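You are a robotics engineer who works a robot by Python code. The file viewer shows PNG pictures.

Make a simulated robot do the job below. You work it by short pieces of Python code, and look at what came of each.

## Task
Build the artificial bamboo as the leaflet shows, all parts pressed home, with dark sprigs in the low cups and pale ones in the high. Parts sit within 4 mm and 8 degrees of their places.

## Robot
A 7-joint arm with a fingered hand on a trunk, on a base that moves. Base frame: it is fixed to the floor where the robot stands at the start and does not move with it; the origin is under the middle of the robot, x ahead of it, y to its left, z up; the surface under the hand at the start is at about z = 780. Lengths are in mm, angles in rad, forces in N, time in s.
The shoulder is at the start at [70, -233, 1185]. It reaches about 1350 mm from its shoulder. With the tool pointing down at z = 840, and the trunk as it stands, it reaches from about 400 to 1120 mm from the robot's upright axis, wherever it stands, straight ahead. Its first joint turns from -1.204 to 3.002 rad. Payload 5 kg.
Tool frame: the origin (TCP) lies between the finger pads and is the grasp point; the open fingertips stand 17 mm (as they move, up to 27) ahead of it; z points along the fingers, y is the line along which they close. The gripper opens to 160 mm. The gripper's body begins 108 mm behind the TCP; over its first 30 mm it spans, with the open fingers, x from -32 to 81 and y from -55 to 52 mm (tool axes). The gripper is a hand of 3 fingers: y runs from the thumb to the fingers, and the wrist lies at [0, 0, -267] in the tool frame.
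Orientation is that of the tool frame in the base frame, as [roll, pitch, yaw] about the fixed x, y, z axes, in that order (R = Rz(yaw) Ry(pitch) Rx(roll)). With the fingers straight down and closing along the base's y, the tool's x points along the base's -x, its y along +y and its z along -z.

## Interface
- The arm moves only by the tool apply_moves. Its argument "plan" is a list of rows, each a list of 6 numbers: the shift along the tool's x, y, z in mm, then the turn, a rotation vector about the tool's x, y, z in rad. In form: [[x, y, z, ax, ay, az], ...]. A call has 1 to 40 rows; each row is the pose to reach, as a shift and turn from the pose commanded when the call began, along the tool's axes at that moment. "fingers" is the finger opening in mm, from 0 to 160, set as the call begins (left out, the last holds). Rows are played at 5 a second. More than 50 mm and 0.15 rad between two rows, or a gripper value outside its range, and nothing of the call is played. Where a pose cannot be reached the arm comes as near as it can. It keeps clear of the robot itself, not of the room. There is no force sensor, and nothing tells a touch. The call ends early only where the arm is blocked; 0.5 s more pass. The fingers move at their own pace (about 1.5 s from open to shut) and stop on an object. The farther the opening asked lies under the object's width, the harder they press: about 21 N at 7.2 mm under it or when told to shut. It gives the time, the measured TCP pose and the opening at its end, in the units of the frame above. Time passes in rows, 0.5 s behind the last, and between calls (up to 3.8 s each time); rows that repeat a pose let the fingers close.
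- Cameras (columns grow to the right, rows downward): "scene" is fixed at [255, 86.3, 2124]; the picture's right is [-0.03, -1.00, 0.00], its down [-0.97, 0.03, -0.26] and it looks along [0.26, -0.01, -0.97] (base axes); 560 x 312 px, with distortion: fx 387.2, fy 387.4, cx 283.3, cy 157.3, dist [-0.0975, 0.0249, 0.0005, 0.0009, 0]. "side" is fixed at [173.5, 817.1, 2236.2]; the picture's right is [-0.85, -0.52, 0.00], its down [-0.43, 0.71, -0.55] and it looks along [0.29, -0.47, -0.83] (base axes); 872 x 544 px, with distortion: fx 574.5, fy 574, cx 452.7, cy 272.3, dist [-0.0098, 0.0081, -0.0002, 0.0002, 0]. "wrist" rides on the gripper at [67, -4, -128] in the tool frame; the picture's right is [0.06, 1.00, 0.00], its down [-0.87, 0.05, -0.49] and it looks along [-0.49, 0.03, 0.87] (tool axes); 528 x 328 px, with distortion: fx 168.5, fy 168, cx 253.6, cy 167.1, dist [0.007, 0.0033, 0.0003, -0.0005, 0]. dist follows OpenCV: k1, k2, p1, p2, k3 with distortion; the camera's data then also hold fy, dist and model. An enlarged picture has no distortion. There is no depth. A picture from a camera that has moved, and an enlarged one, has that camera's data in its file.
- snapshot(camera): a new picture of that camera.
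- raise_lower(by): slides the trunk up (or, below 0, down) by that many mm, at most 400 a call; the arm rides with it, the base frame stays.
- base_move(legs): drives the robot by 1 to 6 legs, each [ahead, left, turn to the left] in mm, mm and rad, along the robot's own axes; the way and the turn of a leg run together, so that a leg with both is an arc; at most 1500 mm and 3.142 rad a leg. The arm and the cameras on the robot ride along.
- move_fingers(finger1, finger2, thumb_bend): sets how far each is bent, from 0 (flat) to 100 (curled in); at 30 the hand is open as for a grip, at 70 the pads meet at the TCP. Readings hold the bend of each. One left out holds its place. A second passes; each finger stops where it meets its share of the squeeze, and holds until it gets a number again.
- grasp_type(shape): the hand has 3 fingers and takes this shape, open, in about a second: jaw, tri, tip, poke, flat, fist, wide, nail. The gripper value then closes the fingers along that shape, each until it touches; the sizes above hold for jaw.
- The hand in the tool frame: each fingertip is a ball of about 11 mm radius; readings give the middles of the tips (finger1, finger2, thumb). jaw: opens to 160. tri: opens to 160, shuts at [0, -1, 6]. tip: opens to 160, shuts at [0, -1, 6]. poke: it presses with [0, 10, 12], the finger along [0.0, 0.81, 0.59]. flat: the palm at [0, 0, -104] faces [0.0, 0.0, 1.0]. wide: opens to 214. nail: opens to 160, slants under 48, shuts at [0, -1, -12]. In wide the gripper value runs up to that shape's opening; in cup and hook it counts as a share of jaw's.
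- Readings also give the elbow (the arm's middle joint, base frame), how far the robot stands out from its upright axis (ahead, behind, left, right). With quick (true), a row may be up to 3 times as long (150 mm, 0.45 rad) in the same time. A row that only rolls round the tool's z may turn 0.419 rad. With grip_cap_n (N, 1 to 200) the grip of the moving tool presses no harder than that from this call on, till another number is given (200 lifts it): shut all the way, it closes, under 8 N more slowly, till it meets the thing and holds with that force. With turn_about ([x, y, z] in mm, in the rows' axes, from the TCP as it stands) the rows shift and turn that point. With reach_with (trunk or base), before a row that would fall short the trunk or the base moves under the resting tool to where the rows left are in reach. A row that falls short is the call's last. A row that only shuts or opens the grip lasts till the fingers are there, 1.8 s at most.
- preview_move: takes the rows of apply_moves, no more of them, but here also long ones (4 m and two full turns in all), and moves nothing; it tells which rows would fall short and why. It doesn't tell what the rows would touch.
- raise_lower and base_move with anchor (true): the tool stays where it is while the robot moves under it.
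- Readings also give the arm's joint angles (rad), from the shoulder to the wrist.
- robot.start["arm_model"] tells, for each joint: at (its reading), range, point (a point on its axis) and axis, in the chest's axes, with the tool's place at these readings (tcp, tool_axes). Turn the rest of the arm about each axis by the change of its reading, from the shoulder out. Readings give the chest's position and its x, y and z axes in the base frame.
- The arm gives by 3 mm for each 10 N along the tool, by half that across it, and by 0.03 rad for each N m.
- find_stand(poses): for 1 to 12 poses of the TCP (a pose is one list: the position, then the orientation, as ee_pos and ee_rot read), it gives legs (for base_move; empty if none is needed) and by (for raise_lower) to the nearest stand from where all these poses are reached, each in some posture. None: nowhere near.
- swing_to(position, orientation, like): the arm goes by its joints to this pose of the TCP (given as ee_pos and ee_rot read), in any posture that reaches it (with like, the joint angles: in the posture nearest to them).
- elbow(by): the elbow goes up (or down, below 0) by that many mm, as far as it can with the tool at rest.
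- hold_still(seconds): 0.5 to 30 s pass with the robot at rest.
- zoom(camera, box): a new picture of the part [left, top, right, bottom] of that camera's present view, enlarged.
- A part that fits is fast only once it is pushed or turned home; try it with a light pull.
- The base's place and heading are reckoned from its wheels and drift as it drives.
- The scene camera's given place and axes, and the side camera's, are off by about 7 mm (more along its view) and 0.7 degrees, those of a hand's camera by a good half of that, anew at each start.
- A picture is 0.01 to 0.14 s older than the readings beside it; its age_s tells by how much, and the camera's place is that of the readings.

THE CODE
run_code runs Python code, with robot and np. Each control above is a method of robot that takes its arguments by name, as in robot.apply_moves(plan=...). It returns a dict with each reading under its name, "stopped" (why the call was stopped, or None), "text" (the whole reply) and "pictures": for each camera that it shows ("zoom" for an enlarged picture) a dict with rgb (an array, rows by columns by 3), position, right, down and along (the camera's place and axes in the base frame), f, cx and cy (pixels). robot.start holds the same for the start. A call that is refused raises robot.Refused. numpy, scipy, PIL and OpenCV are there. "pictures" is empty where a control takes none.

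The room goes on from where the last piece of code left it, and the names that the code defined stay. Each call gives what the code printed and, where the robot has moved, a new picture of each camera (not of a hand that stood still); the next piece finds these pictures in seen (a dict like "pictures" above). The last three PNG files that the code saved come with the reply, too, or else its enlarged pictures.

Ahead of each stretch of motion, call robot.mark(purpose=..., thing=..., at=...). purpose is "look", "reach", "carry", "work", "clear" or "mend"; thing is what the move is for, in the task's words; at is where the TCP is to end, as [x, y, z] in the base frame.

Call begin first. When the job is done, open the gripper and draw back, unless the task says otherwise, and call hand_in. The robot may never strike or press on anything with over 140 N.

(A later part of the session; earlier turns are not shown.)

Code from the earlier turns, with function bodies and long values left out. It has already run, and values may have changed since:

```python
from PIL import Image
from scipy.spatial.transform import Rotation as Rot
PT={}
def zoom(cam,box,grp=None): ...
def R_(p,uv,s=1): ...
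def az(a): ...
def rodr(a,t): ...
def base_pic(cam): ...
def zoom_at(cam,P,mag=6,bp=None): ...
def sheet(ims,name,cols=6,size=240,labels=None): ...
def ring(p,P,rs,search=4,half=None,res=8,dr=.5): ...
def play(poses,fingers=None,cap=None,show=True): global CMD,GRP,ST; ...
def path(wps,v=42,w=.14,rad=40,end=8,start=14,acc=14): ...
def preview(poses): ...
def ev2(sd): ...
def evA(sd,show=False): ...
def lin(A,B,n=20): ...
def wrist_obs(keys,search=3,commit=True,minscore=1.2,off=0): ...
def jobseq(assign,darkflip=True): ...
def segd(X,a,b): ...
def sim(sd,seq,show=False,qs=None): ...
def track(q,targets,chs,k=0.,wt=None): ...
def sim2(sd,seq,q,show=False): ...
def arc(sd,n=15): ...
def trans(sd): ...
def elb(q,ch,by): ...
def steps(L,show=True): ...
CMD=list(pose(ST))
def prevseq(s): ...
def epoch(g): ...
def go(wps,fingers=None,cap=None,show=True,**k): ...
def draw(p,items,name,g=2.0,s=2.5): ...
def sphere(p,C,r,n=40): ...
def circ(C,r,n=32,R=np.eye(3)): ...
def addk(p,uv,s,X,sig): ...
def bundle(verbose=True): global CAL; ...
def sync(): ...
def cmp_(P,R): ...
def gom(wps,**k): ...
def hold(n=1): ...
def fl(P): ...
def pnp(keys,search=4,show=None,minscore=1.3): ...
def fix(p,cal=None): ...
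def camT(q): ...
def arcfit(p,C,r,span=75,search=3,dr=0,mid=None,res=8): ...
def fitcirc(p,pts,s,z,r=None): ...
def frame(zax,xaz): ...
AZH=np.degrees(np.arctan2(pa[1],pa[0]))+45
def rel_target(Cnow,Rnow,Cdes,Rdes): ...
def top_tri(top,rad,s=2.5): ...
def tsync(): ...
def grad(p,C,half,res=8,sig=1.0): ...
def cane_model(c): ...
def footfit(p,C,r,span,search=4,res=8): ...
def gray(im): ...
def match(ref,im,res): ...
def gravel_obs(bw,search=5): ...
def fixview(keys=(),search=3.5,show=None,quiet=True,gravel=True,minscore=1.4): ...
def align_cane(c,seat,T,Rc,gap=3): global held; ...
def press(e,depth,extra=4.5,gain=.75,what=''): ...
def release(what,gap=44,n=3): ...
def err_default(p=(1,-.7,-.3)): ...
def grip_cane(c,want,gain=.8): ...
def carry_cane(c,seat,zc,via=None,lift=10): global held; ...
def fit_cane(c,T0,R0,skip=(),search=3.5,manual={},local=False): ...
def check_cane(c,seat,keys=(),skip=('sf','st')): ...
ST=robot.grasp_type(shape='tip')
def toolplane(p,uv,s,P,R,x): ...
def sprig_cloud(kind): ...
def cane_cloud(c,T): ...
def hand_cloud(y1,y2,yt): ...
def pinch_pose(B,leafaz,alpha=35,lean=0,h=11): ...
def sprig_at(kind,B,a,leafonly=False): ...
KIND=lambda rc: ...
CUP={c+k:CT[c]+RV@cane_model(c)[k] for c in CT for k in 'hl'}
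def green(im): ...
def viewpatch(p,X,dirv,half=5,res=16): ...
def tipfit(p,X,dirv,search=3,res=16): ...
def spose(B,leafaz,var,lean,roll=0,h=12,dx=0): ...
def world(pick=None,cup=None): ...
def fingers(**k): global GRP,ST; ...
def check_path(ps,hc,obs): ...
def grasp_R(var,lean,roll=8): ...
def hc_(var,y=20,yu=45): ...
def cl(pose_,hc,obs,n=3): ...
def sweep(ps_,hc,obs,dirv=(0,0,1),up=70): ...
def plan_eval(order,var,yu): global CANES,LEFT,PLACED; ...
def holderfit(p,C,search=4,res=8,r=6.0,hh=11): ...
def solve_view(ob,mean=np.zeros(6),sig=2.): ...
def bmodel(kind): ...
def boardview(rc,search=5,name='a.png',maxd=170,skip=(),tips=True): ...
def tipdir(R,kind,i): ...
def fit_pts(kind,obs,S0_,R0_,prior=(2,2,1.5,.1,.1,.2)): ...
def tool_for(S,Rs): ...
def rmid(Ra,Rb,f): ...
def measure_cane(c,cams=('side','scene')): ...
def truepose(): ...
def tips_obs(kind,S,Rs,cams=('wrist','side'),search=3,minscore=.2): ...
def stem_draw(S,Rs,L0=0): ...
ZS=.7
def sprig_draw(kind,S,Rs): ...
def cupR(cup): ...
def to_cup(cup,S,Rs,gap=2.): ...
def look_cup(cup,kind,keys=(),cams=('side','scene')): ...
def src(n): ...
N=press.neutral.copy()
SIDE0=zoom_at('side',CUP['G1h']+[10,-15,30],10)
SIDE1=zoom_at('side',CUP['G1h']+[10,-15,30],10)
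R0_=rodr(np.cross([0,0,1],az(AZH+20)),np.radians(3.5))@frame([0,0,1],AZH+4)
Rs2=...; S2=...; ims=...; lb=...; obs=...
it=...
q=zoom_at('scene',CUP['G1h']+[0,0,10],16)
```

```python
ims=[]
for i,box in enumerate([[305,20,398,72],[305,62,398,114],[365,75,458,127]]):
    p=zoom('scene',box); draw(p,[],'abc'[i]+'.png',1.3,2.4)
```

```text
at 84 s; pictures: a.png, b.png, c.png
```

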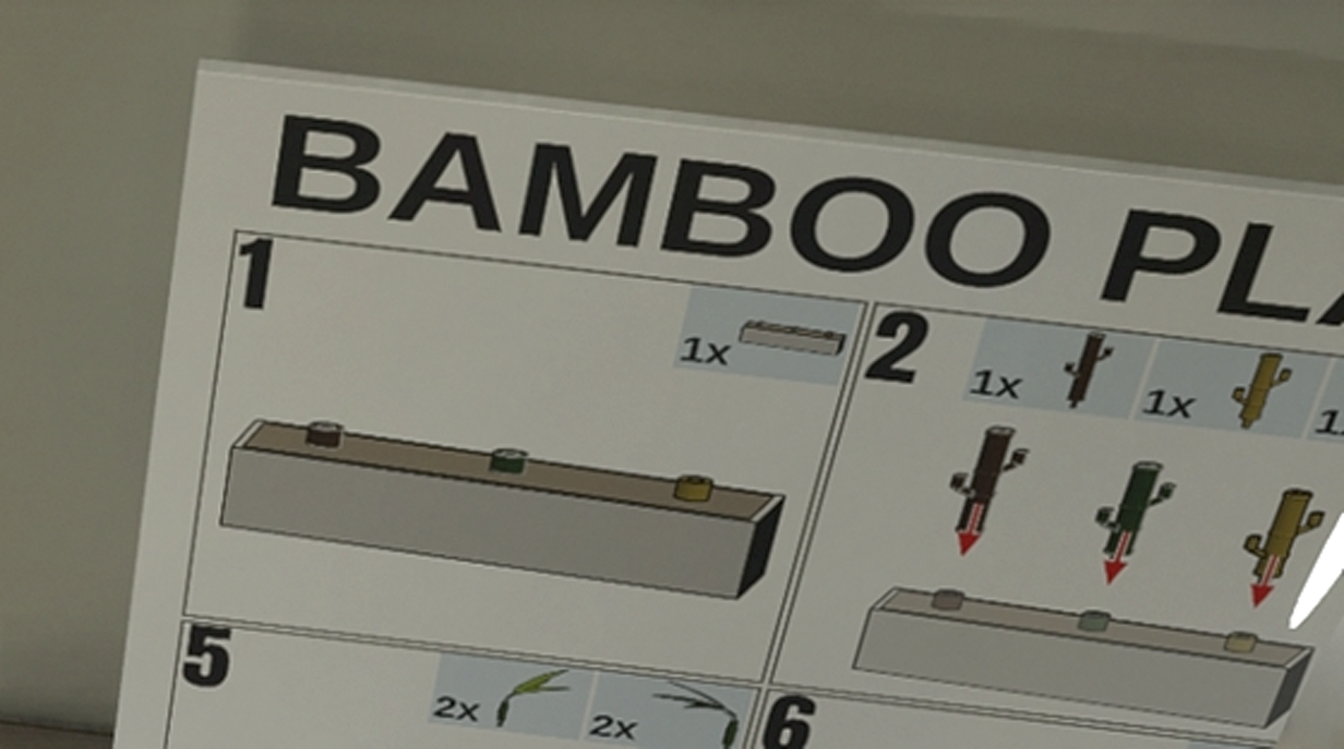

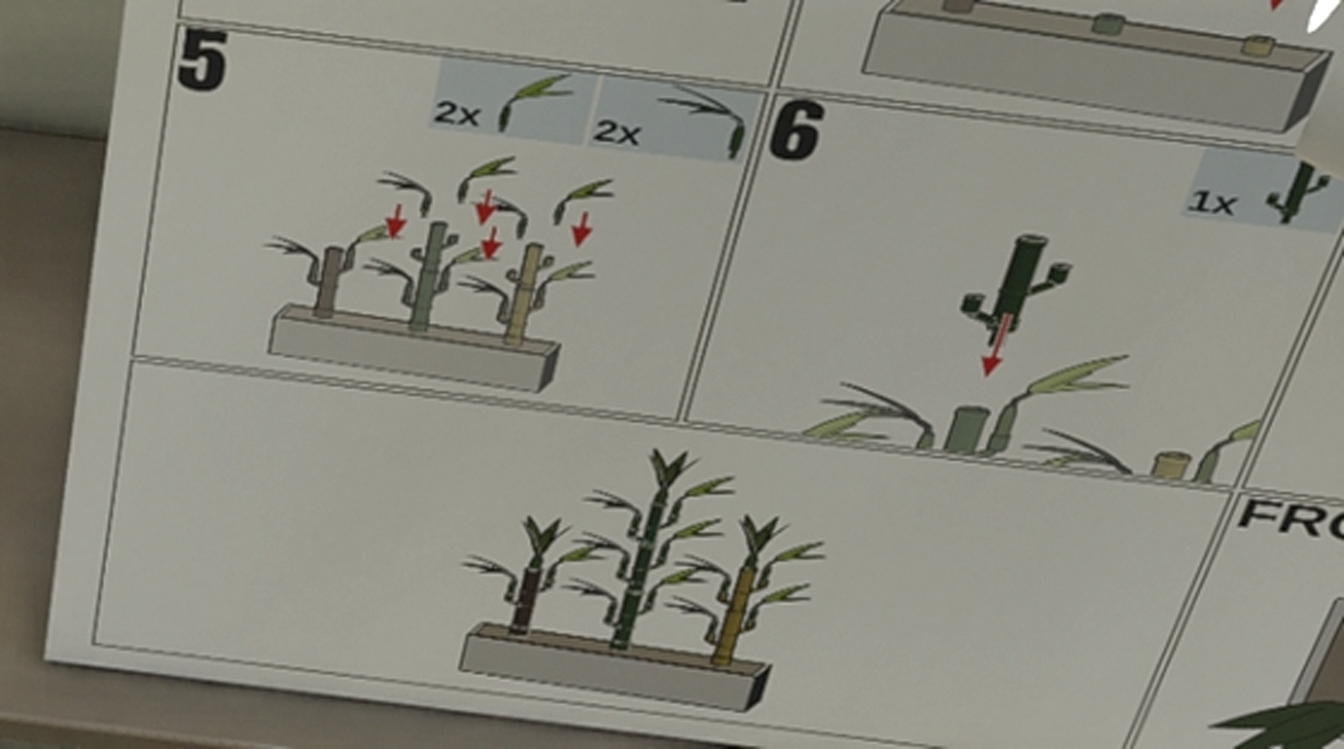

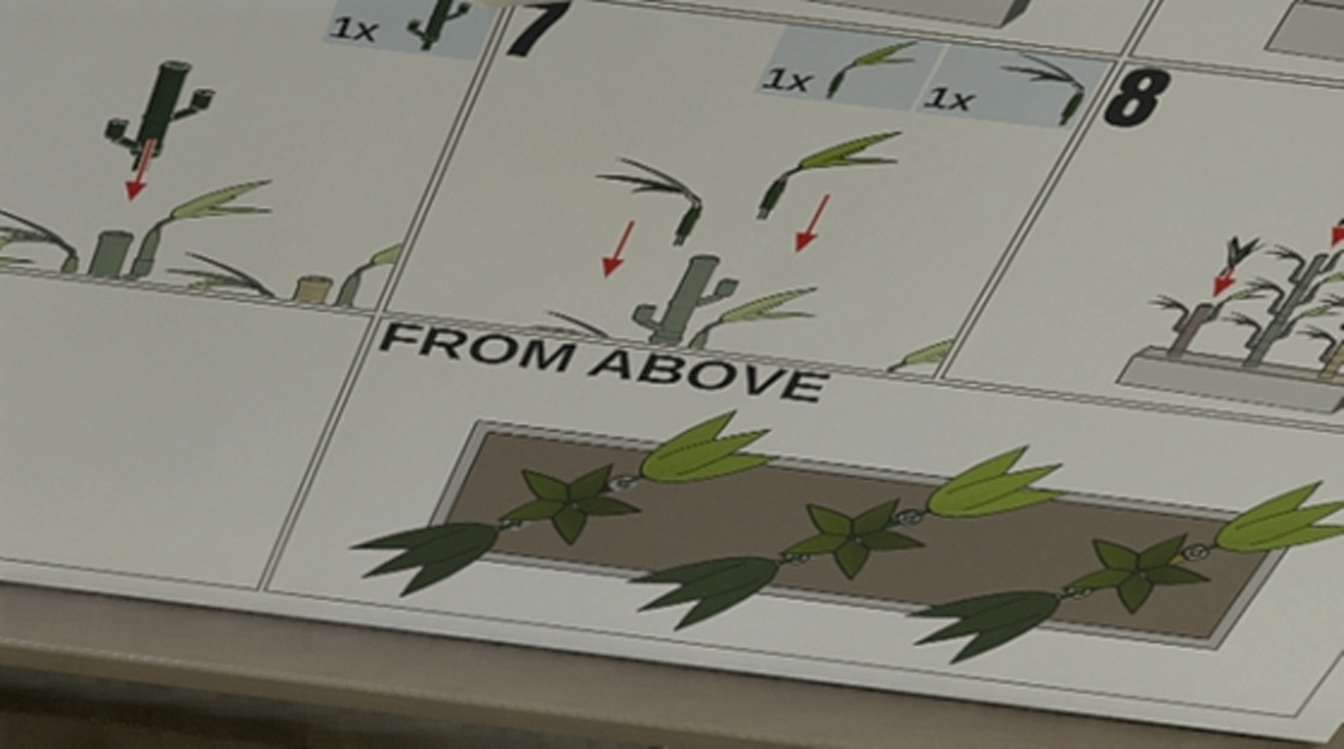

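```python
d=az(-45)*1.0
robot.mark(purpose='mend',thing='pale sprig, loose in its cup',at=fl(N+d+[0,0,1]))
play([(N+d+[0,0,1.0],CMD[1])])
fingers(finger2=76,thumb_bend=76)
P,R=fixview(['G1t','B1t','Y1t','G1l','Y1l','Y1h','B1h'])
Sg,Rg=S2.copy(),Rs2.copy()
obs,ims,lb=tips_obs('pale',Sg,Rot.from_rotvec(.6*Rot.from_matrix(Rg@cupR('G1h').T).as_rotvec()).as_matrix()@cupR('G1h'),search=4,minscore=.17); sheet(ims,'a.png',6,220,lb)
Sg,Rg=fit_pts('pale',obs,CUP['G1h']-[0,0,.7],Rg,prior=(.6,.6,2,.1,.1,.2)); print(Sg-CUP['G1h'])
held=(R.T@(Sg-P),R.T@Rg); print(held[0])
S1,Rs1,e1=look_cup('G1h','pale',['G1t','B1t','Y1t','G1l','Y1l','Y1h','B1h'])
```

```text
t 84.7 rows 1 tcp [591.5 179.5 958.4] err [-1.08  1.43  0.77] rot err(mrad) [ 1. -2. -1.] gap 53.7 q [-0.48  2.34 -0.75  1.93 -0.21  0.53 -1.79] elb [ 454.  235. 1698.]
bend [53.0, 69.0, 73.0] tips [[15.4, 45.4, 5.6], [-14.4, 13.8, 4.3], [0.2, -4.3, 1.4]] gap 37.1
view dev [ 1.42 -2.25 -1.  ] [-1.3 -0.2 -2. ] cost 20.3 gravel 13 rings 2 true [594.54 177.5  957.31] true-cmd [ 1.96 -0.57 -0.32] [ 3. -6. -1.]
resid [] seat [583.32 177.69 939.45] tilt [ 4.62 -4.24] yaw -52.4 peg sd [2.19 2.2  2.01]
[ 0.   0.  -0.7]
[-5.63  5.4  19.59]
view dev [ 1.44 -2.29 -1.01] [-1.5 -0.2 -2. ] cost 20.1 gravel 13 rings 2 true [594.56 177.48 957.3 ] true-cmd [ 1.97 -0.59 -0.33] [ 3. -6. -1.]
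tip-cup [-0.6   0.54 -8.16] tilt [ 4.63 -4.24]
at 86 s; pictures: scene, wrist, side, a.png, b.png
```

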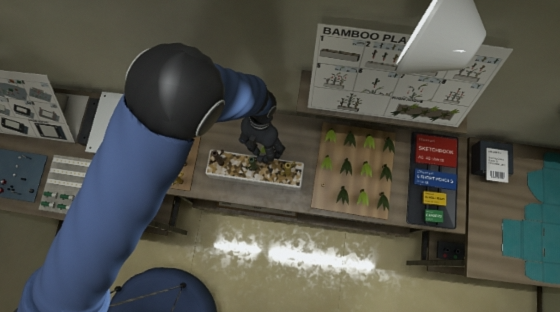

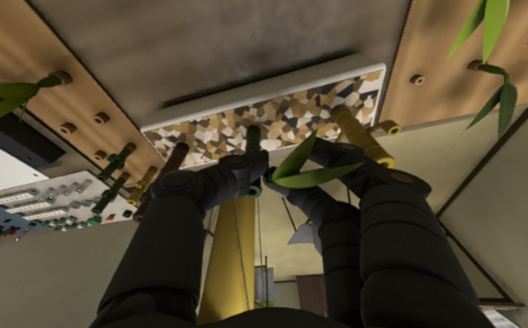

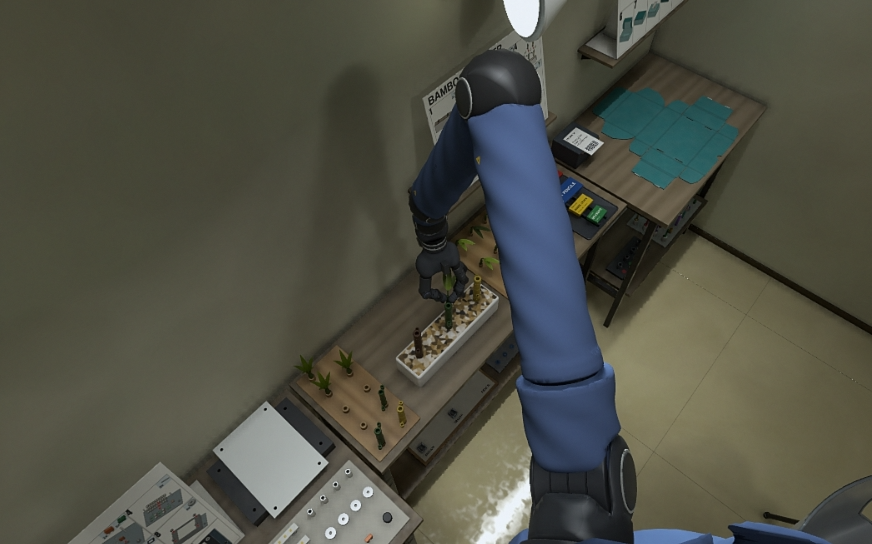

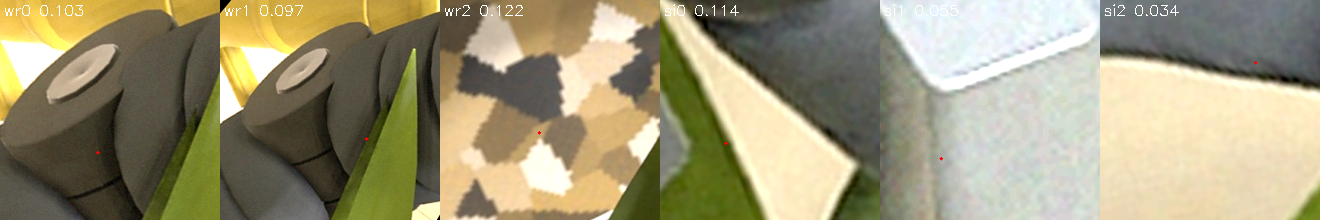

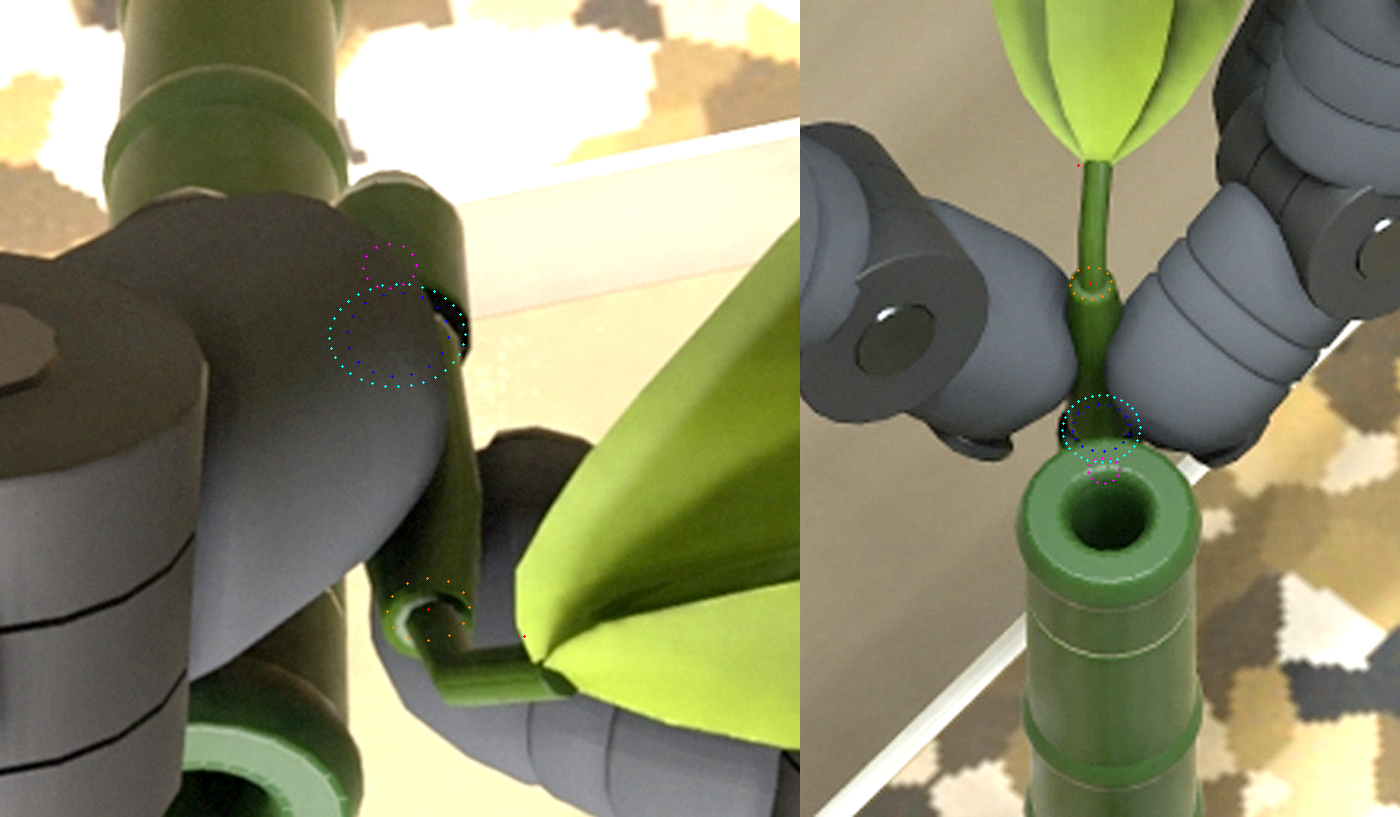

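```python
P,R=truepose()
Sg=CUP['G1h']-[0,0,.7]; Rg=rodr(np.cross([0,0,1],az(-45)),np.radians(5.5))@frame([0,0,1],-65)
for it in range(2):
    obs,ims,lb=tips_obs('pale',Sg,Rg,search=4.5 if it==0 else 1.5,minscore=.17); 
    if it==0: sheet(ims,'a.png',6,220,lb)
    Sg,Rg=fit_pts('pale',obs,CUP['G1h']-[0,0,.7],Rg,prior=(.5,.5,1.5,.1,.1,.2)); print(Sg-CUP['G1h'])
held=(R.T@(Sg-P),R.T@Rg); print(held[0])
S1,Rs1,e1=look_cup('G1h','pale',['G1t','B1t','Y1t','G1l','Y1l','Y1h','B1h'])
it=sprig_draw('pale',S1,Rs1)
Image.fromarray(np.hstack([draw(zoom_at('wrist',S1+Rs1@[35,0,45],3),it,None,2.5,2)[:,200:900],draw(zoom_at('side',S1+Rs1@[25,0,35],12),it,None,2.5,1.5)[80:736,354:954]])).save('c.png')
```

```text
resid [('tip0', 4.82), ('tip1', 0.11), ('tip2', 0.27), ('tip1', 2.36), ('tip2', 1.52)] seat [581.11 176.66 940.33] tilt [ 6.  -2.7] yaw -66.0 peg sd [1.43 1.37 1.1 ]
[-2.21 -1.03  0.18]
resid [('tip1', 0.2), ('tip2', 0.1), ('tip2', 1.86)] seat [584.1  178.27 939.22] tilt [ 1.97 -4.92] yaw -65.2 peg sd [0.93 0.64 1.04]
[ 0.78  0.58 -0.94]
[-5.2   4.5  19.73]
view dev [ 1.41 -2.27 -1.01] [-1.4 -0.2 -1.9] cost 20.1 gravel 13 rings 2 true [594.55 177.49 957.3 ] true-cmd [ 1.97 -0.57 -0.33] [ 3. -6. -1.]
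tip-cup [ 0.52  1.24 -8.4 ] tilt [ 1.96 -4.91]
at 86 s; pictures: a.png, b.png, c.png
```

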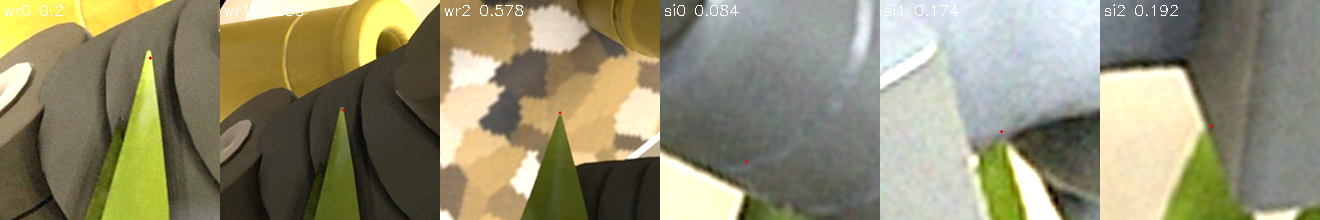

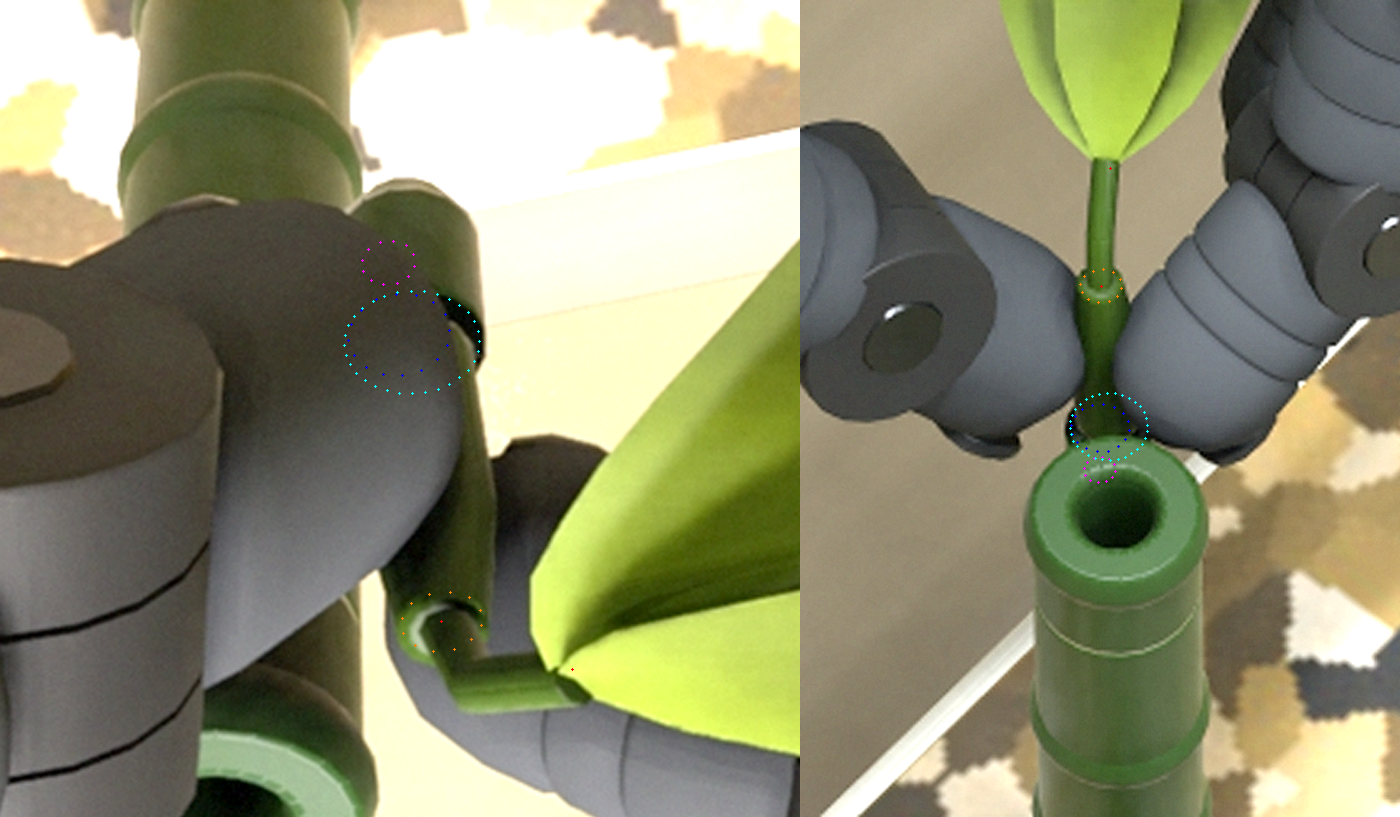

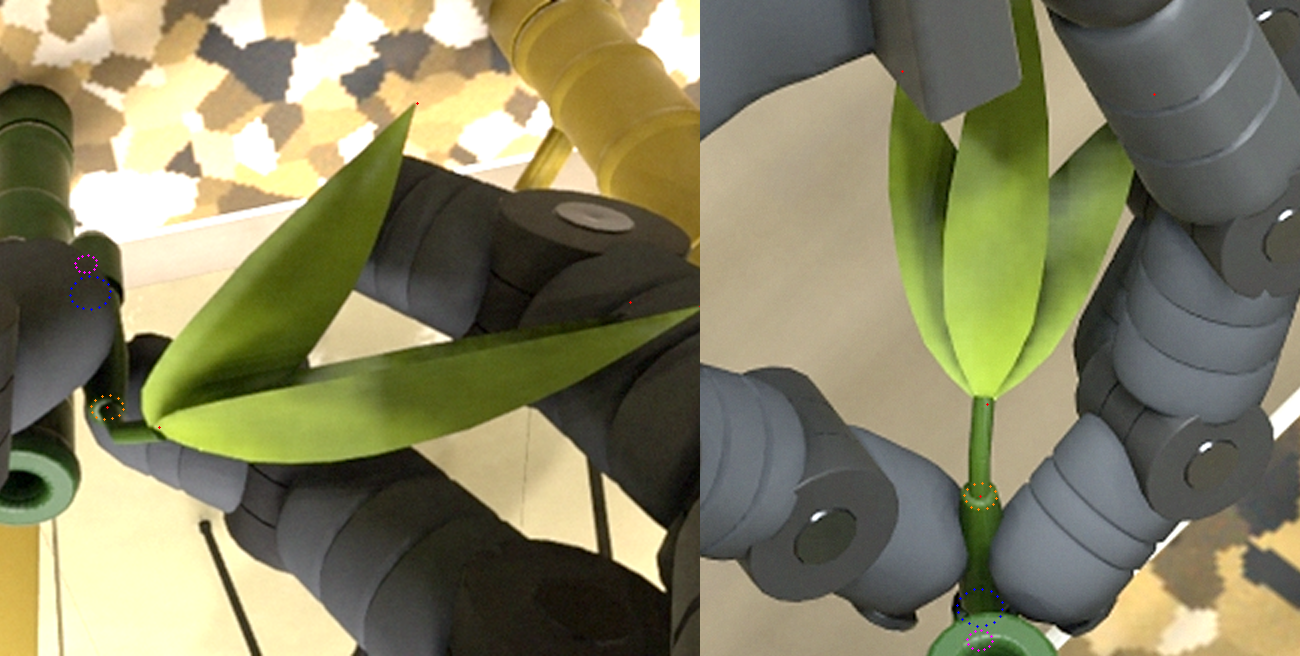

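```python
KEYS=['G1t','B1t','Y1t','G1l','Y1l','Y1h','B1h']
ob=[o for o in obs if o[2]==.2]+[('base',R_(look_cup.s,(1105-800+354,161),1.5),.25),('top',R_(look_cup.s,(1099-800+354,287),1.5),.25)]
Sg,Rg=fit_pts('pale',ob+[((0,0,-3),(CUP['G1h'],np.array([0,0,1.])),.2)],CUP['G1h']-[0,0,.7],Rg,prior=(2,2,1.,.1,.1,.2)); print(Sg-CUP['G1h'])
P,R=truepose(); held=(R.T@(Sg-P),R.T@Rg)
AZC=-56.0
t=rel_target(Sg,Rg,CUP['G1h']+[0,0,1.8],frame([0,0,1],AZC))
print(cl(t,hc_('A',13,45),world(None,'G1h'),4)); print(preview(lin((CMD[0],CMD[1]),t,3))[:60])
robot.mark(purpose='mend',thing='right the pale sprig in its cup',at=fl(t[0]))
play(lin((CMD[0],CMD[1]),t,3))
S1,Rs1,e1=look_cup('G1h','pale',KEYS)
obs,ims,lb=tips_obs('pale',S1,Rs1,search=2.5); sheet(ims,'a.png',6,220,lb)
S2,Rs2=fit_pts('pale',obs,S1,Rs1,prior=(.5,.5,1,.1,.1,.2)); print(S2-CUP['G1h'])
```

```text
resid [('tip1', 0.19), ('tip2', 0.11), ('base', 0.28), ('top', 0.68), ('pt', 0.05)] seat [583.52 177.54 939.79] tilt [ 3.53 -3.78] yaw -65.6 peg sd [0.22 0.22 0.41]
[ 0.2  -0.16 -0.36]
[('G1', 4.0, 'f2t'), ('Y1', 30.5, 'f1'), ('B1', 65.5, 'th'), ('shelf', 79.0, 'palm')]
every row is in reach
fingertips at the last pose, as now be
t 86.9 rows 3 tcp [590.7 181.4 959.9] err [-0.25  0.37 -0.5 ] rot err(mrad) [-0. -3. -3.] gap 36.5 q [-0.47  2.37 -0.74  2.   -0.23  0.39 -1.93] elb [ 453.  245. 1713.]
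view dev [ 1.87 -3.95 -2.51] [-1.1 -2.9 -0.2] cost 23.9 gravel 12 rings 3 true [593.18 179.97 959.87] true-cmd [ 2.22 -1.06 -0.53] [ 3. -4. -2.]
tip-cup [ 0.23 -0.51 -5.89] tilt [0.04 0.09]
resid [('tip1', 0.06), ('tip2', 0.04)] seat [584.04 178.06 942.26] tilt [-1.77 -4.21] yaw -53.0 peg sd [0.81 0.69 0.85]
[0.72 0.37 2.11]
at 87 s; pictures: scene, wrist, side, b.png, a.png
```

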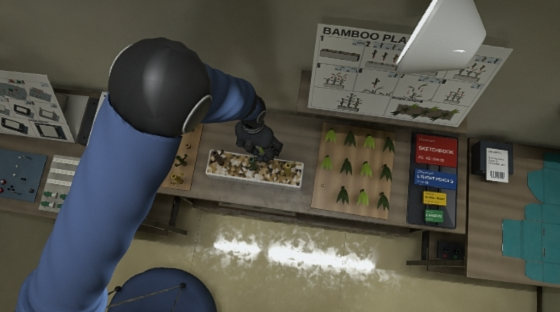

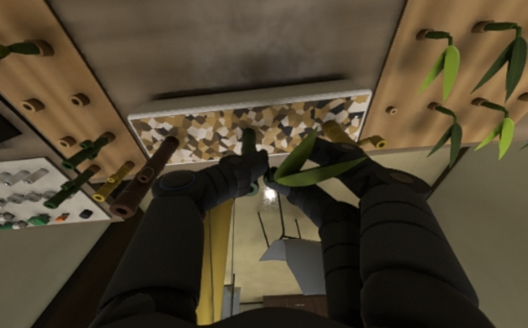

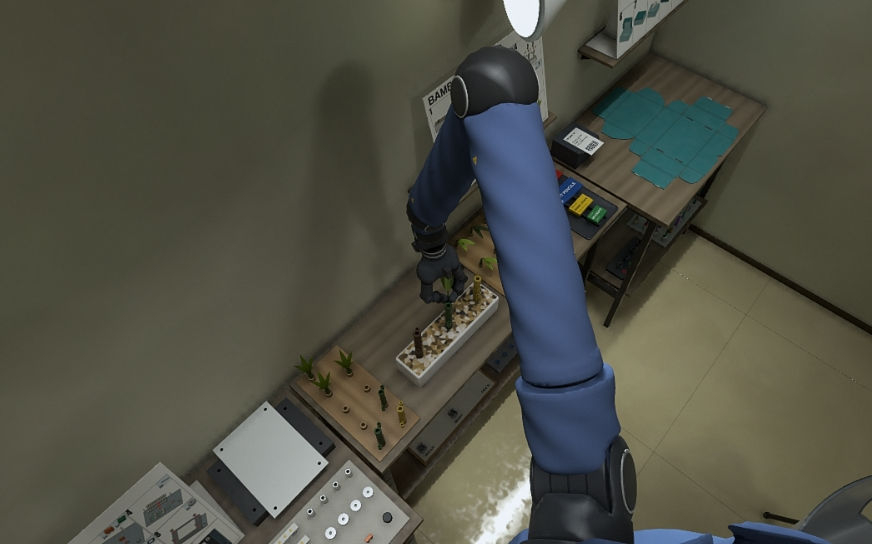

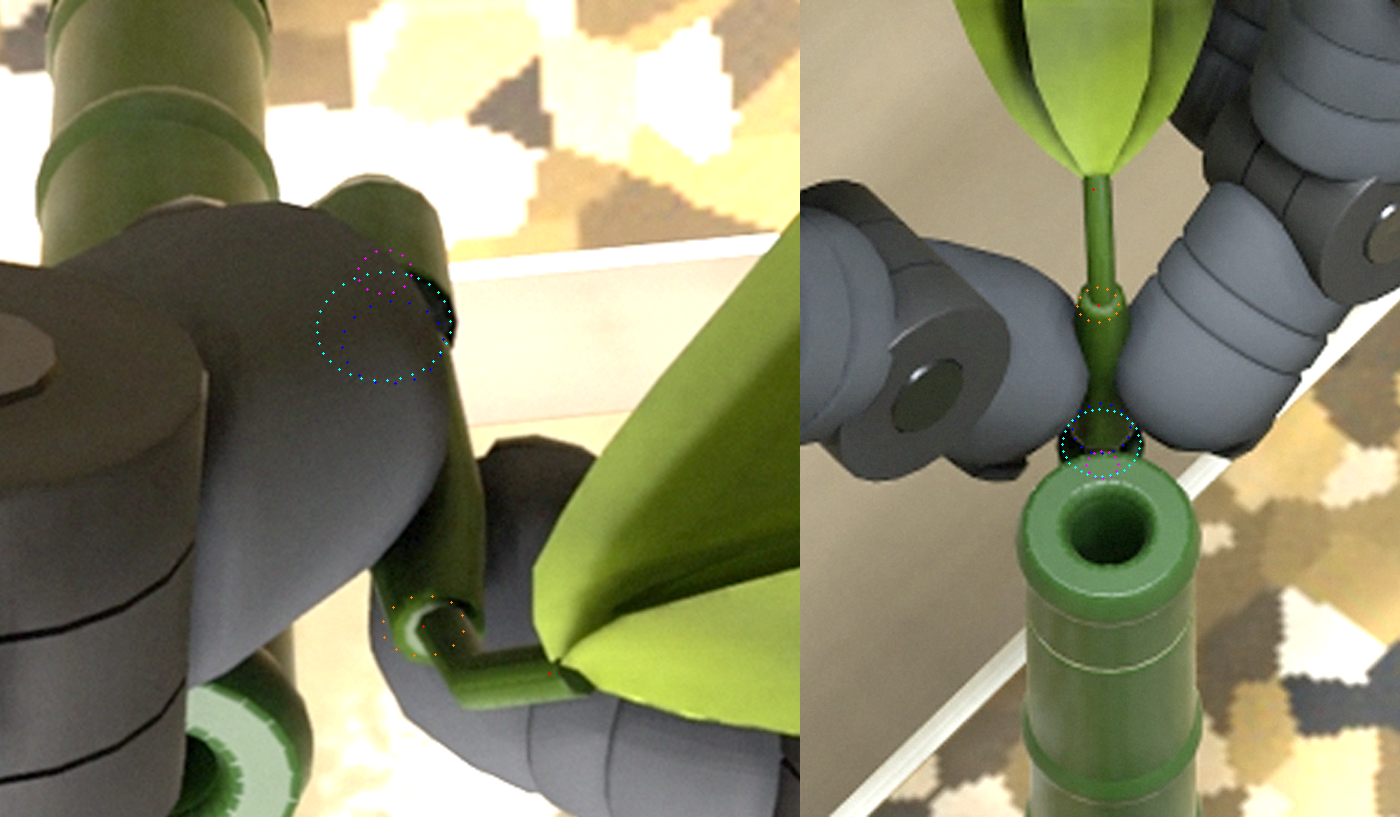

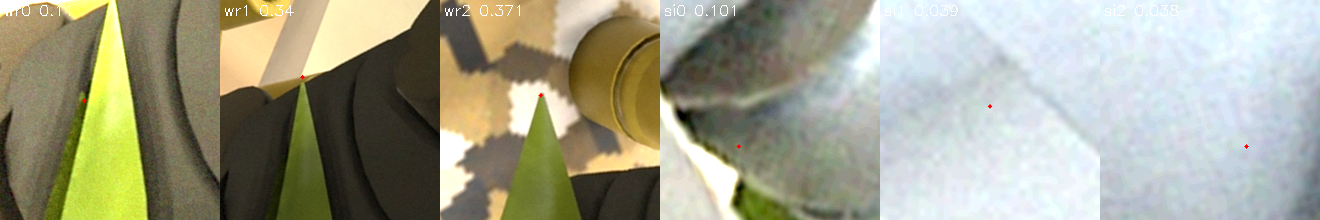

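```python
robot.mark(purpose='work',thing='press the pale sprig home',at=fl(CMD[0]-[0,0,4]))
N=CMD[0]+[-.25,.55,-2.3]
play([(N+[0,0,z],CMD[1]) for z in (0,-3.5,-6.5,-8)])
print(ST['bend'],ST['fingertips'])
S1,Rs1,e1=look_cup('G1h','pale',KEYS)
obs,ims,lb=tips_obs('pale',CUP['G1h']-[0,0,1],frame([0,0,1],AZC),search=3); sheet(ims,'a.png',6,220,lb)
S2,Rs2=fit_pts('pale',obs+[((0,0,-3),(CUP['G1h'],np.array([0,0,1.])),.2)],CUP['G1h']-[0,0,1],frame([0,0,1],AZC),prior=(.5,.5,.5,.1,.1,.2)); print(S2-CUP['G1h'])
SIDE0=zoom_at('side',CUP['G1h']+[10,-15,30],10); SC0=zoom_at('scene',CUP['G1h']+[5,-7,20],12)
Image.fromarray(np.hstack([draw(SIDE0,[],None,2.5,1.5)[:,354:954],draw(SIDE1,[],None,2.5,1.5)[:,354:954]])).save('c.png')
```

```text
t 87.9 rows 4 tcp [590.8 182.3 955.9] err [0.1  0.72 5.8 ] rot err(mrad) [-3. -3.  1.] gap 35.7 q [-0.48  2.37 -0.74  1.99 -0.23  0.38 -1.93] elb [ 453.  245. 1706.]
[53.0, 69.0, 73.0] [[15.4, 45.4, 5.6], [-15.8, 14.6, 3.4], [0.0, -3.6, -0.9]]
view dev [ 0.12 -2.94 -0.78] [-0.4 -1.5 -1.3] cost 35.8 gravel 13 rings 3 true [593.04 181.08 954.05] true-cmd [ 2.33 -0.49  3.95] [ 0. -4. -1.]
tip-cup [  0.09   0.53 -11.7 ] tilt [0.04 0.23]
resid [('tip1', 0.07), ('tip2', 0.09), ('pt', 0.06)] seat [583.28 177.65 939.16] tilt [-1.14 -1.69] yaw -52.5 peg sd [0.22 0.22 0.44]
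[-0.04 -0.04 -1.  ]
at 88 s; pictures: scene, wrist, side, b.png, a.png, c.png
```

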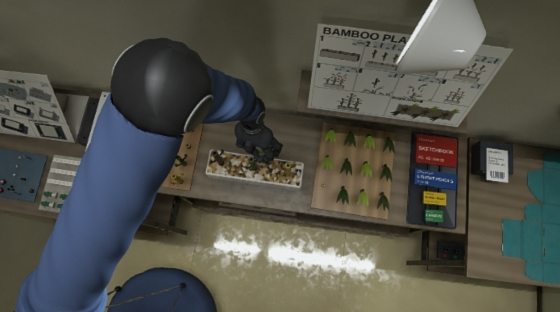

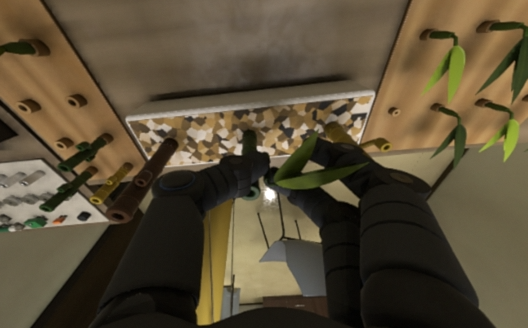

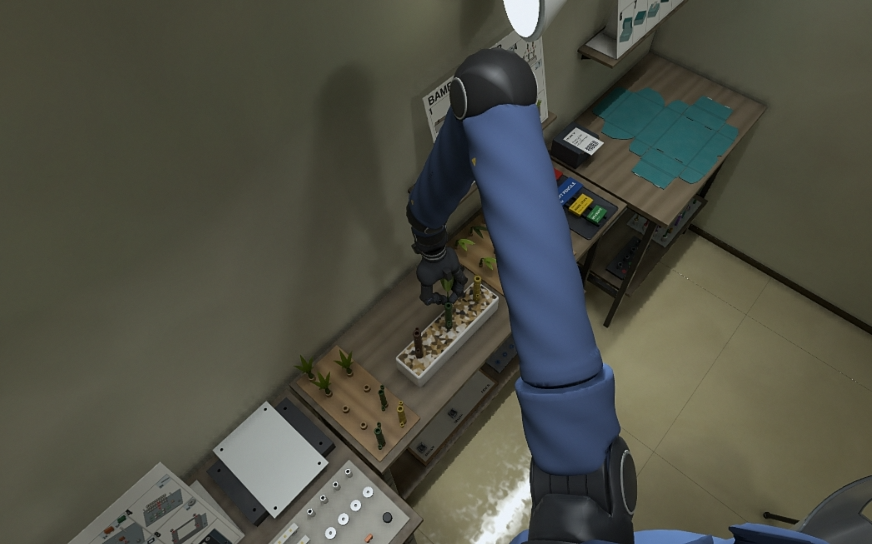

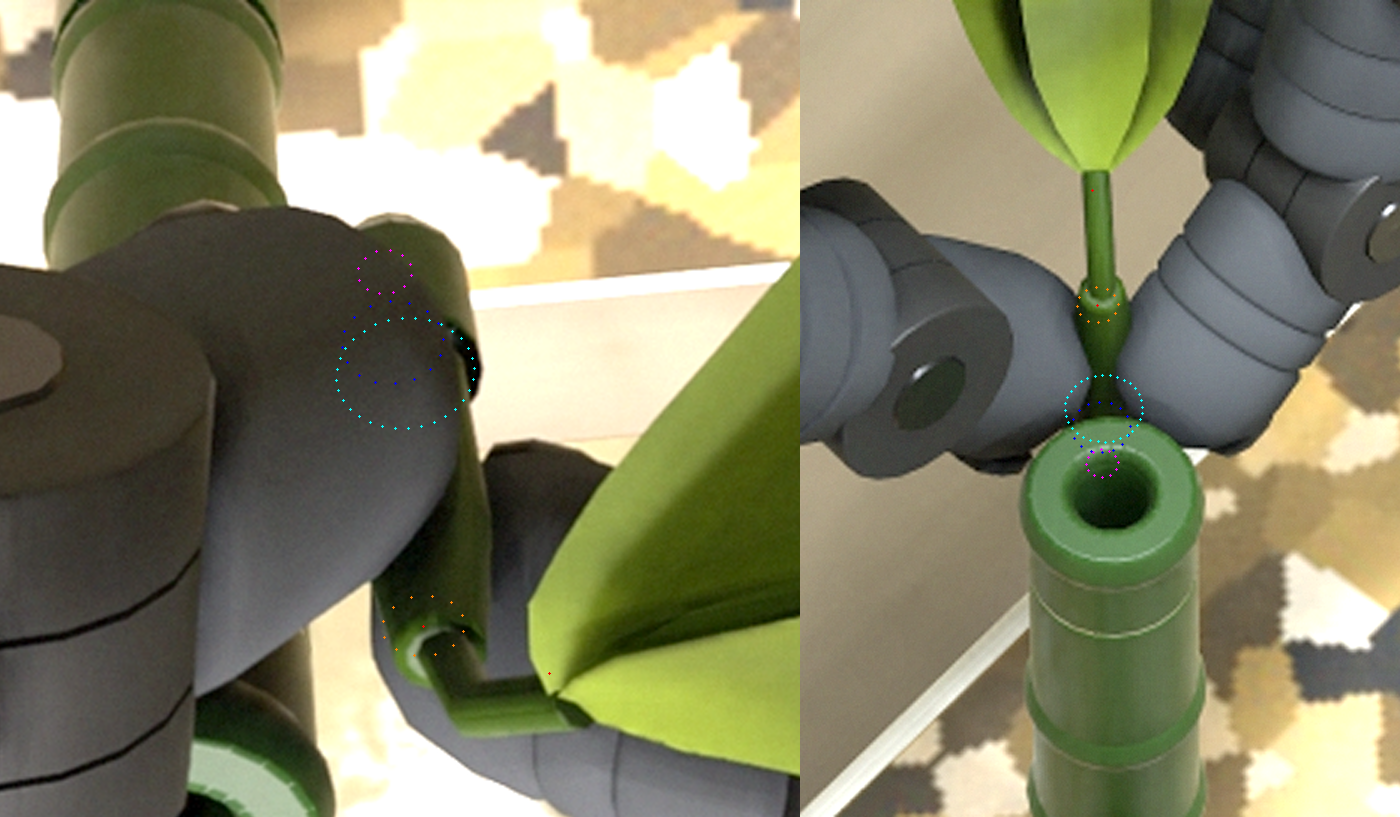

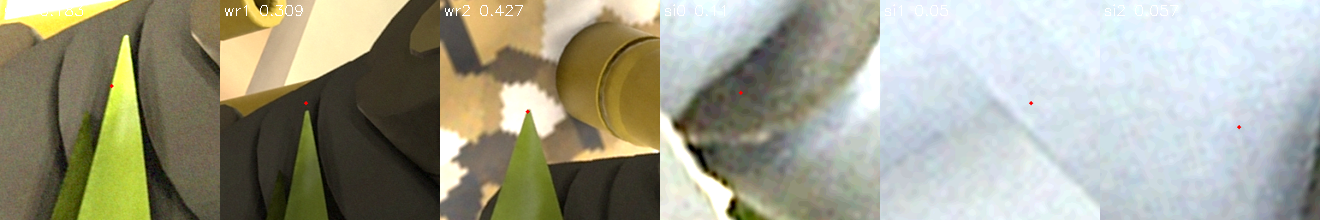

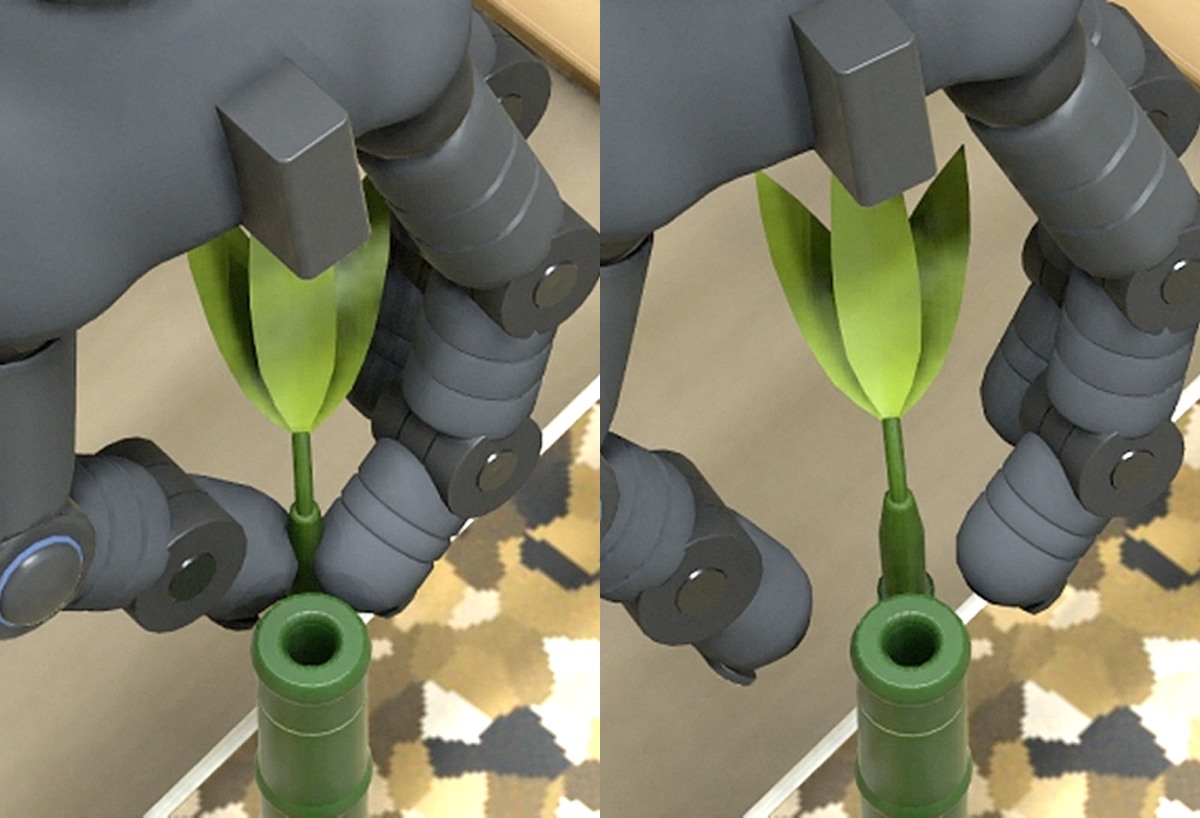

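```python
play([(N+[0,0,-10.5],CMD[1])])
print(ST['bend'],ST['fingertips'])
robot.mark(purpose='clear',thing='pale sprig',at=fl(CMD[0]))
fingers(finger2=64.5,thumb_bend=65)
P,R=fixview(KEYS)
SIDE2=zoom_at('side',CUP['G1h']+[10,-15,30],10)
Image.fromarray(np.hstack([draw(SIDE0,[],None,2.5,1.5)[:,354:954],draw(SIDE2,[],None,2.5,1.5)[:,354:954]])).save('c.png')
obs,ims,lb=tips_obs('pale',CUP['G1h']-[0,0,1],frame([0,0,1],AZC),search=4); sheet(ims,'a.png',6,220,lb)
S2,Rs2=fit_pts('pale',obs+[((0,0,-3),(CUP['G1h'],np.array([0,0,1.])),.2)],CUP['G1h']-[0,0,1],frame([0,0,1],AZC),prior=(.5,.5,.5,.1,.1,.2)); print(S2-CUP['G1h'])
```

```text
t 88.3 rows 1 tcp [591.5 183.7 953.9] err [0.8  2.12 6.3 ] rot err(mrad) [-4. -1.  1.] gap 35.3 q [-0.49  2.36 -0.73  1.99 -0.23  0.39 -1.93] elb [ 458.  243. 1708.]
[53.0, 69.0, 73.0] [[15.4, 45.4, 5.6], [-15.8, 14.6, 3.4], [-0.6, -2.1, 0.5]]
bend [53.0, 64.0, 64.0] tips [[14.6, 44.1, 6.7], [-15.2, 22.9, 6.2], [0.2, -22.1, 5.3]] gap 53.6
view dev [ 0.68 -3.12 -1.22] [ 0.4 -1.  -1.6] cost 12.7 gravel 10 rings 4 true [593.5  180.26 947.2 ] true-cmd [ 2.8  -1.32 -0.4 ] [ 1. -7. -2.]
resid [('tip0', 4.35), ('tip1', 0.64), ('tip2', 0.16), ('pt', 0.19)] seat [583.32 177.56 941.65] tilt [1.71 0.85] yaw -54.5 peg sd [0.28 0.32 1.89]
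[-0.   -0.13  1.5 ]
at 89 s; pictures: scene, wrist, side, c.png, a.png
```

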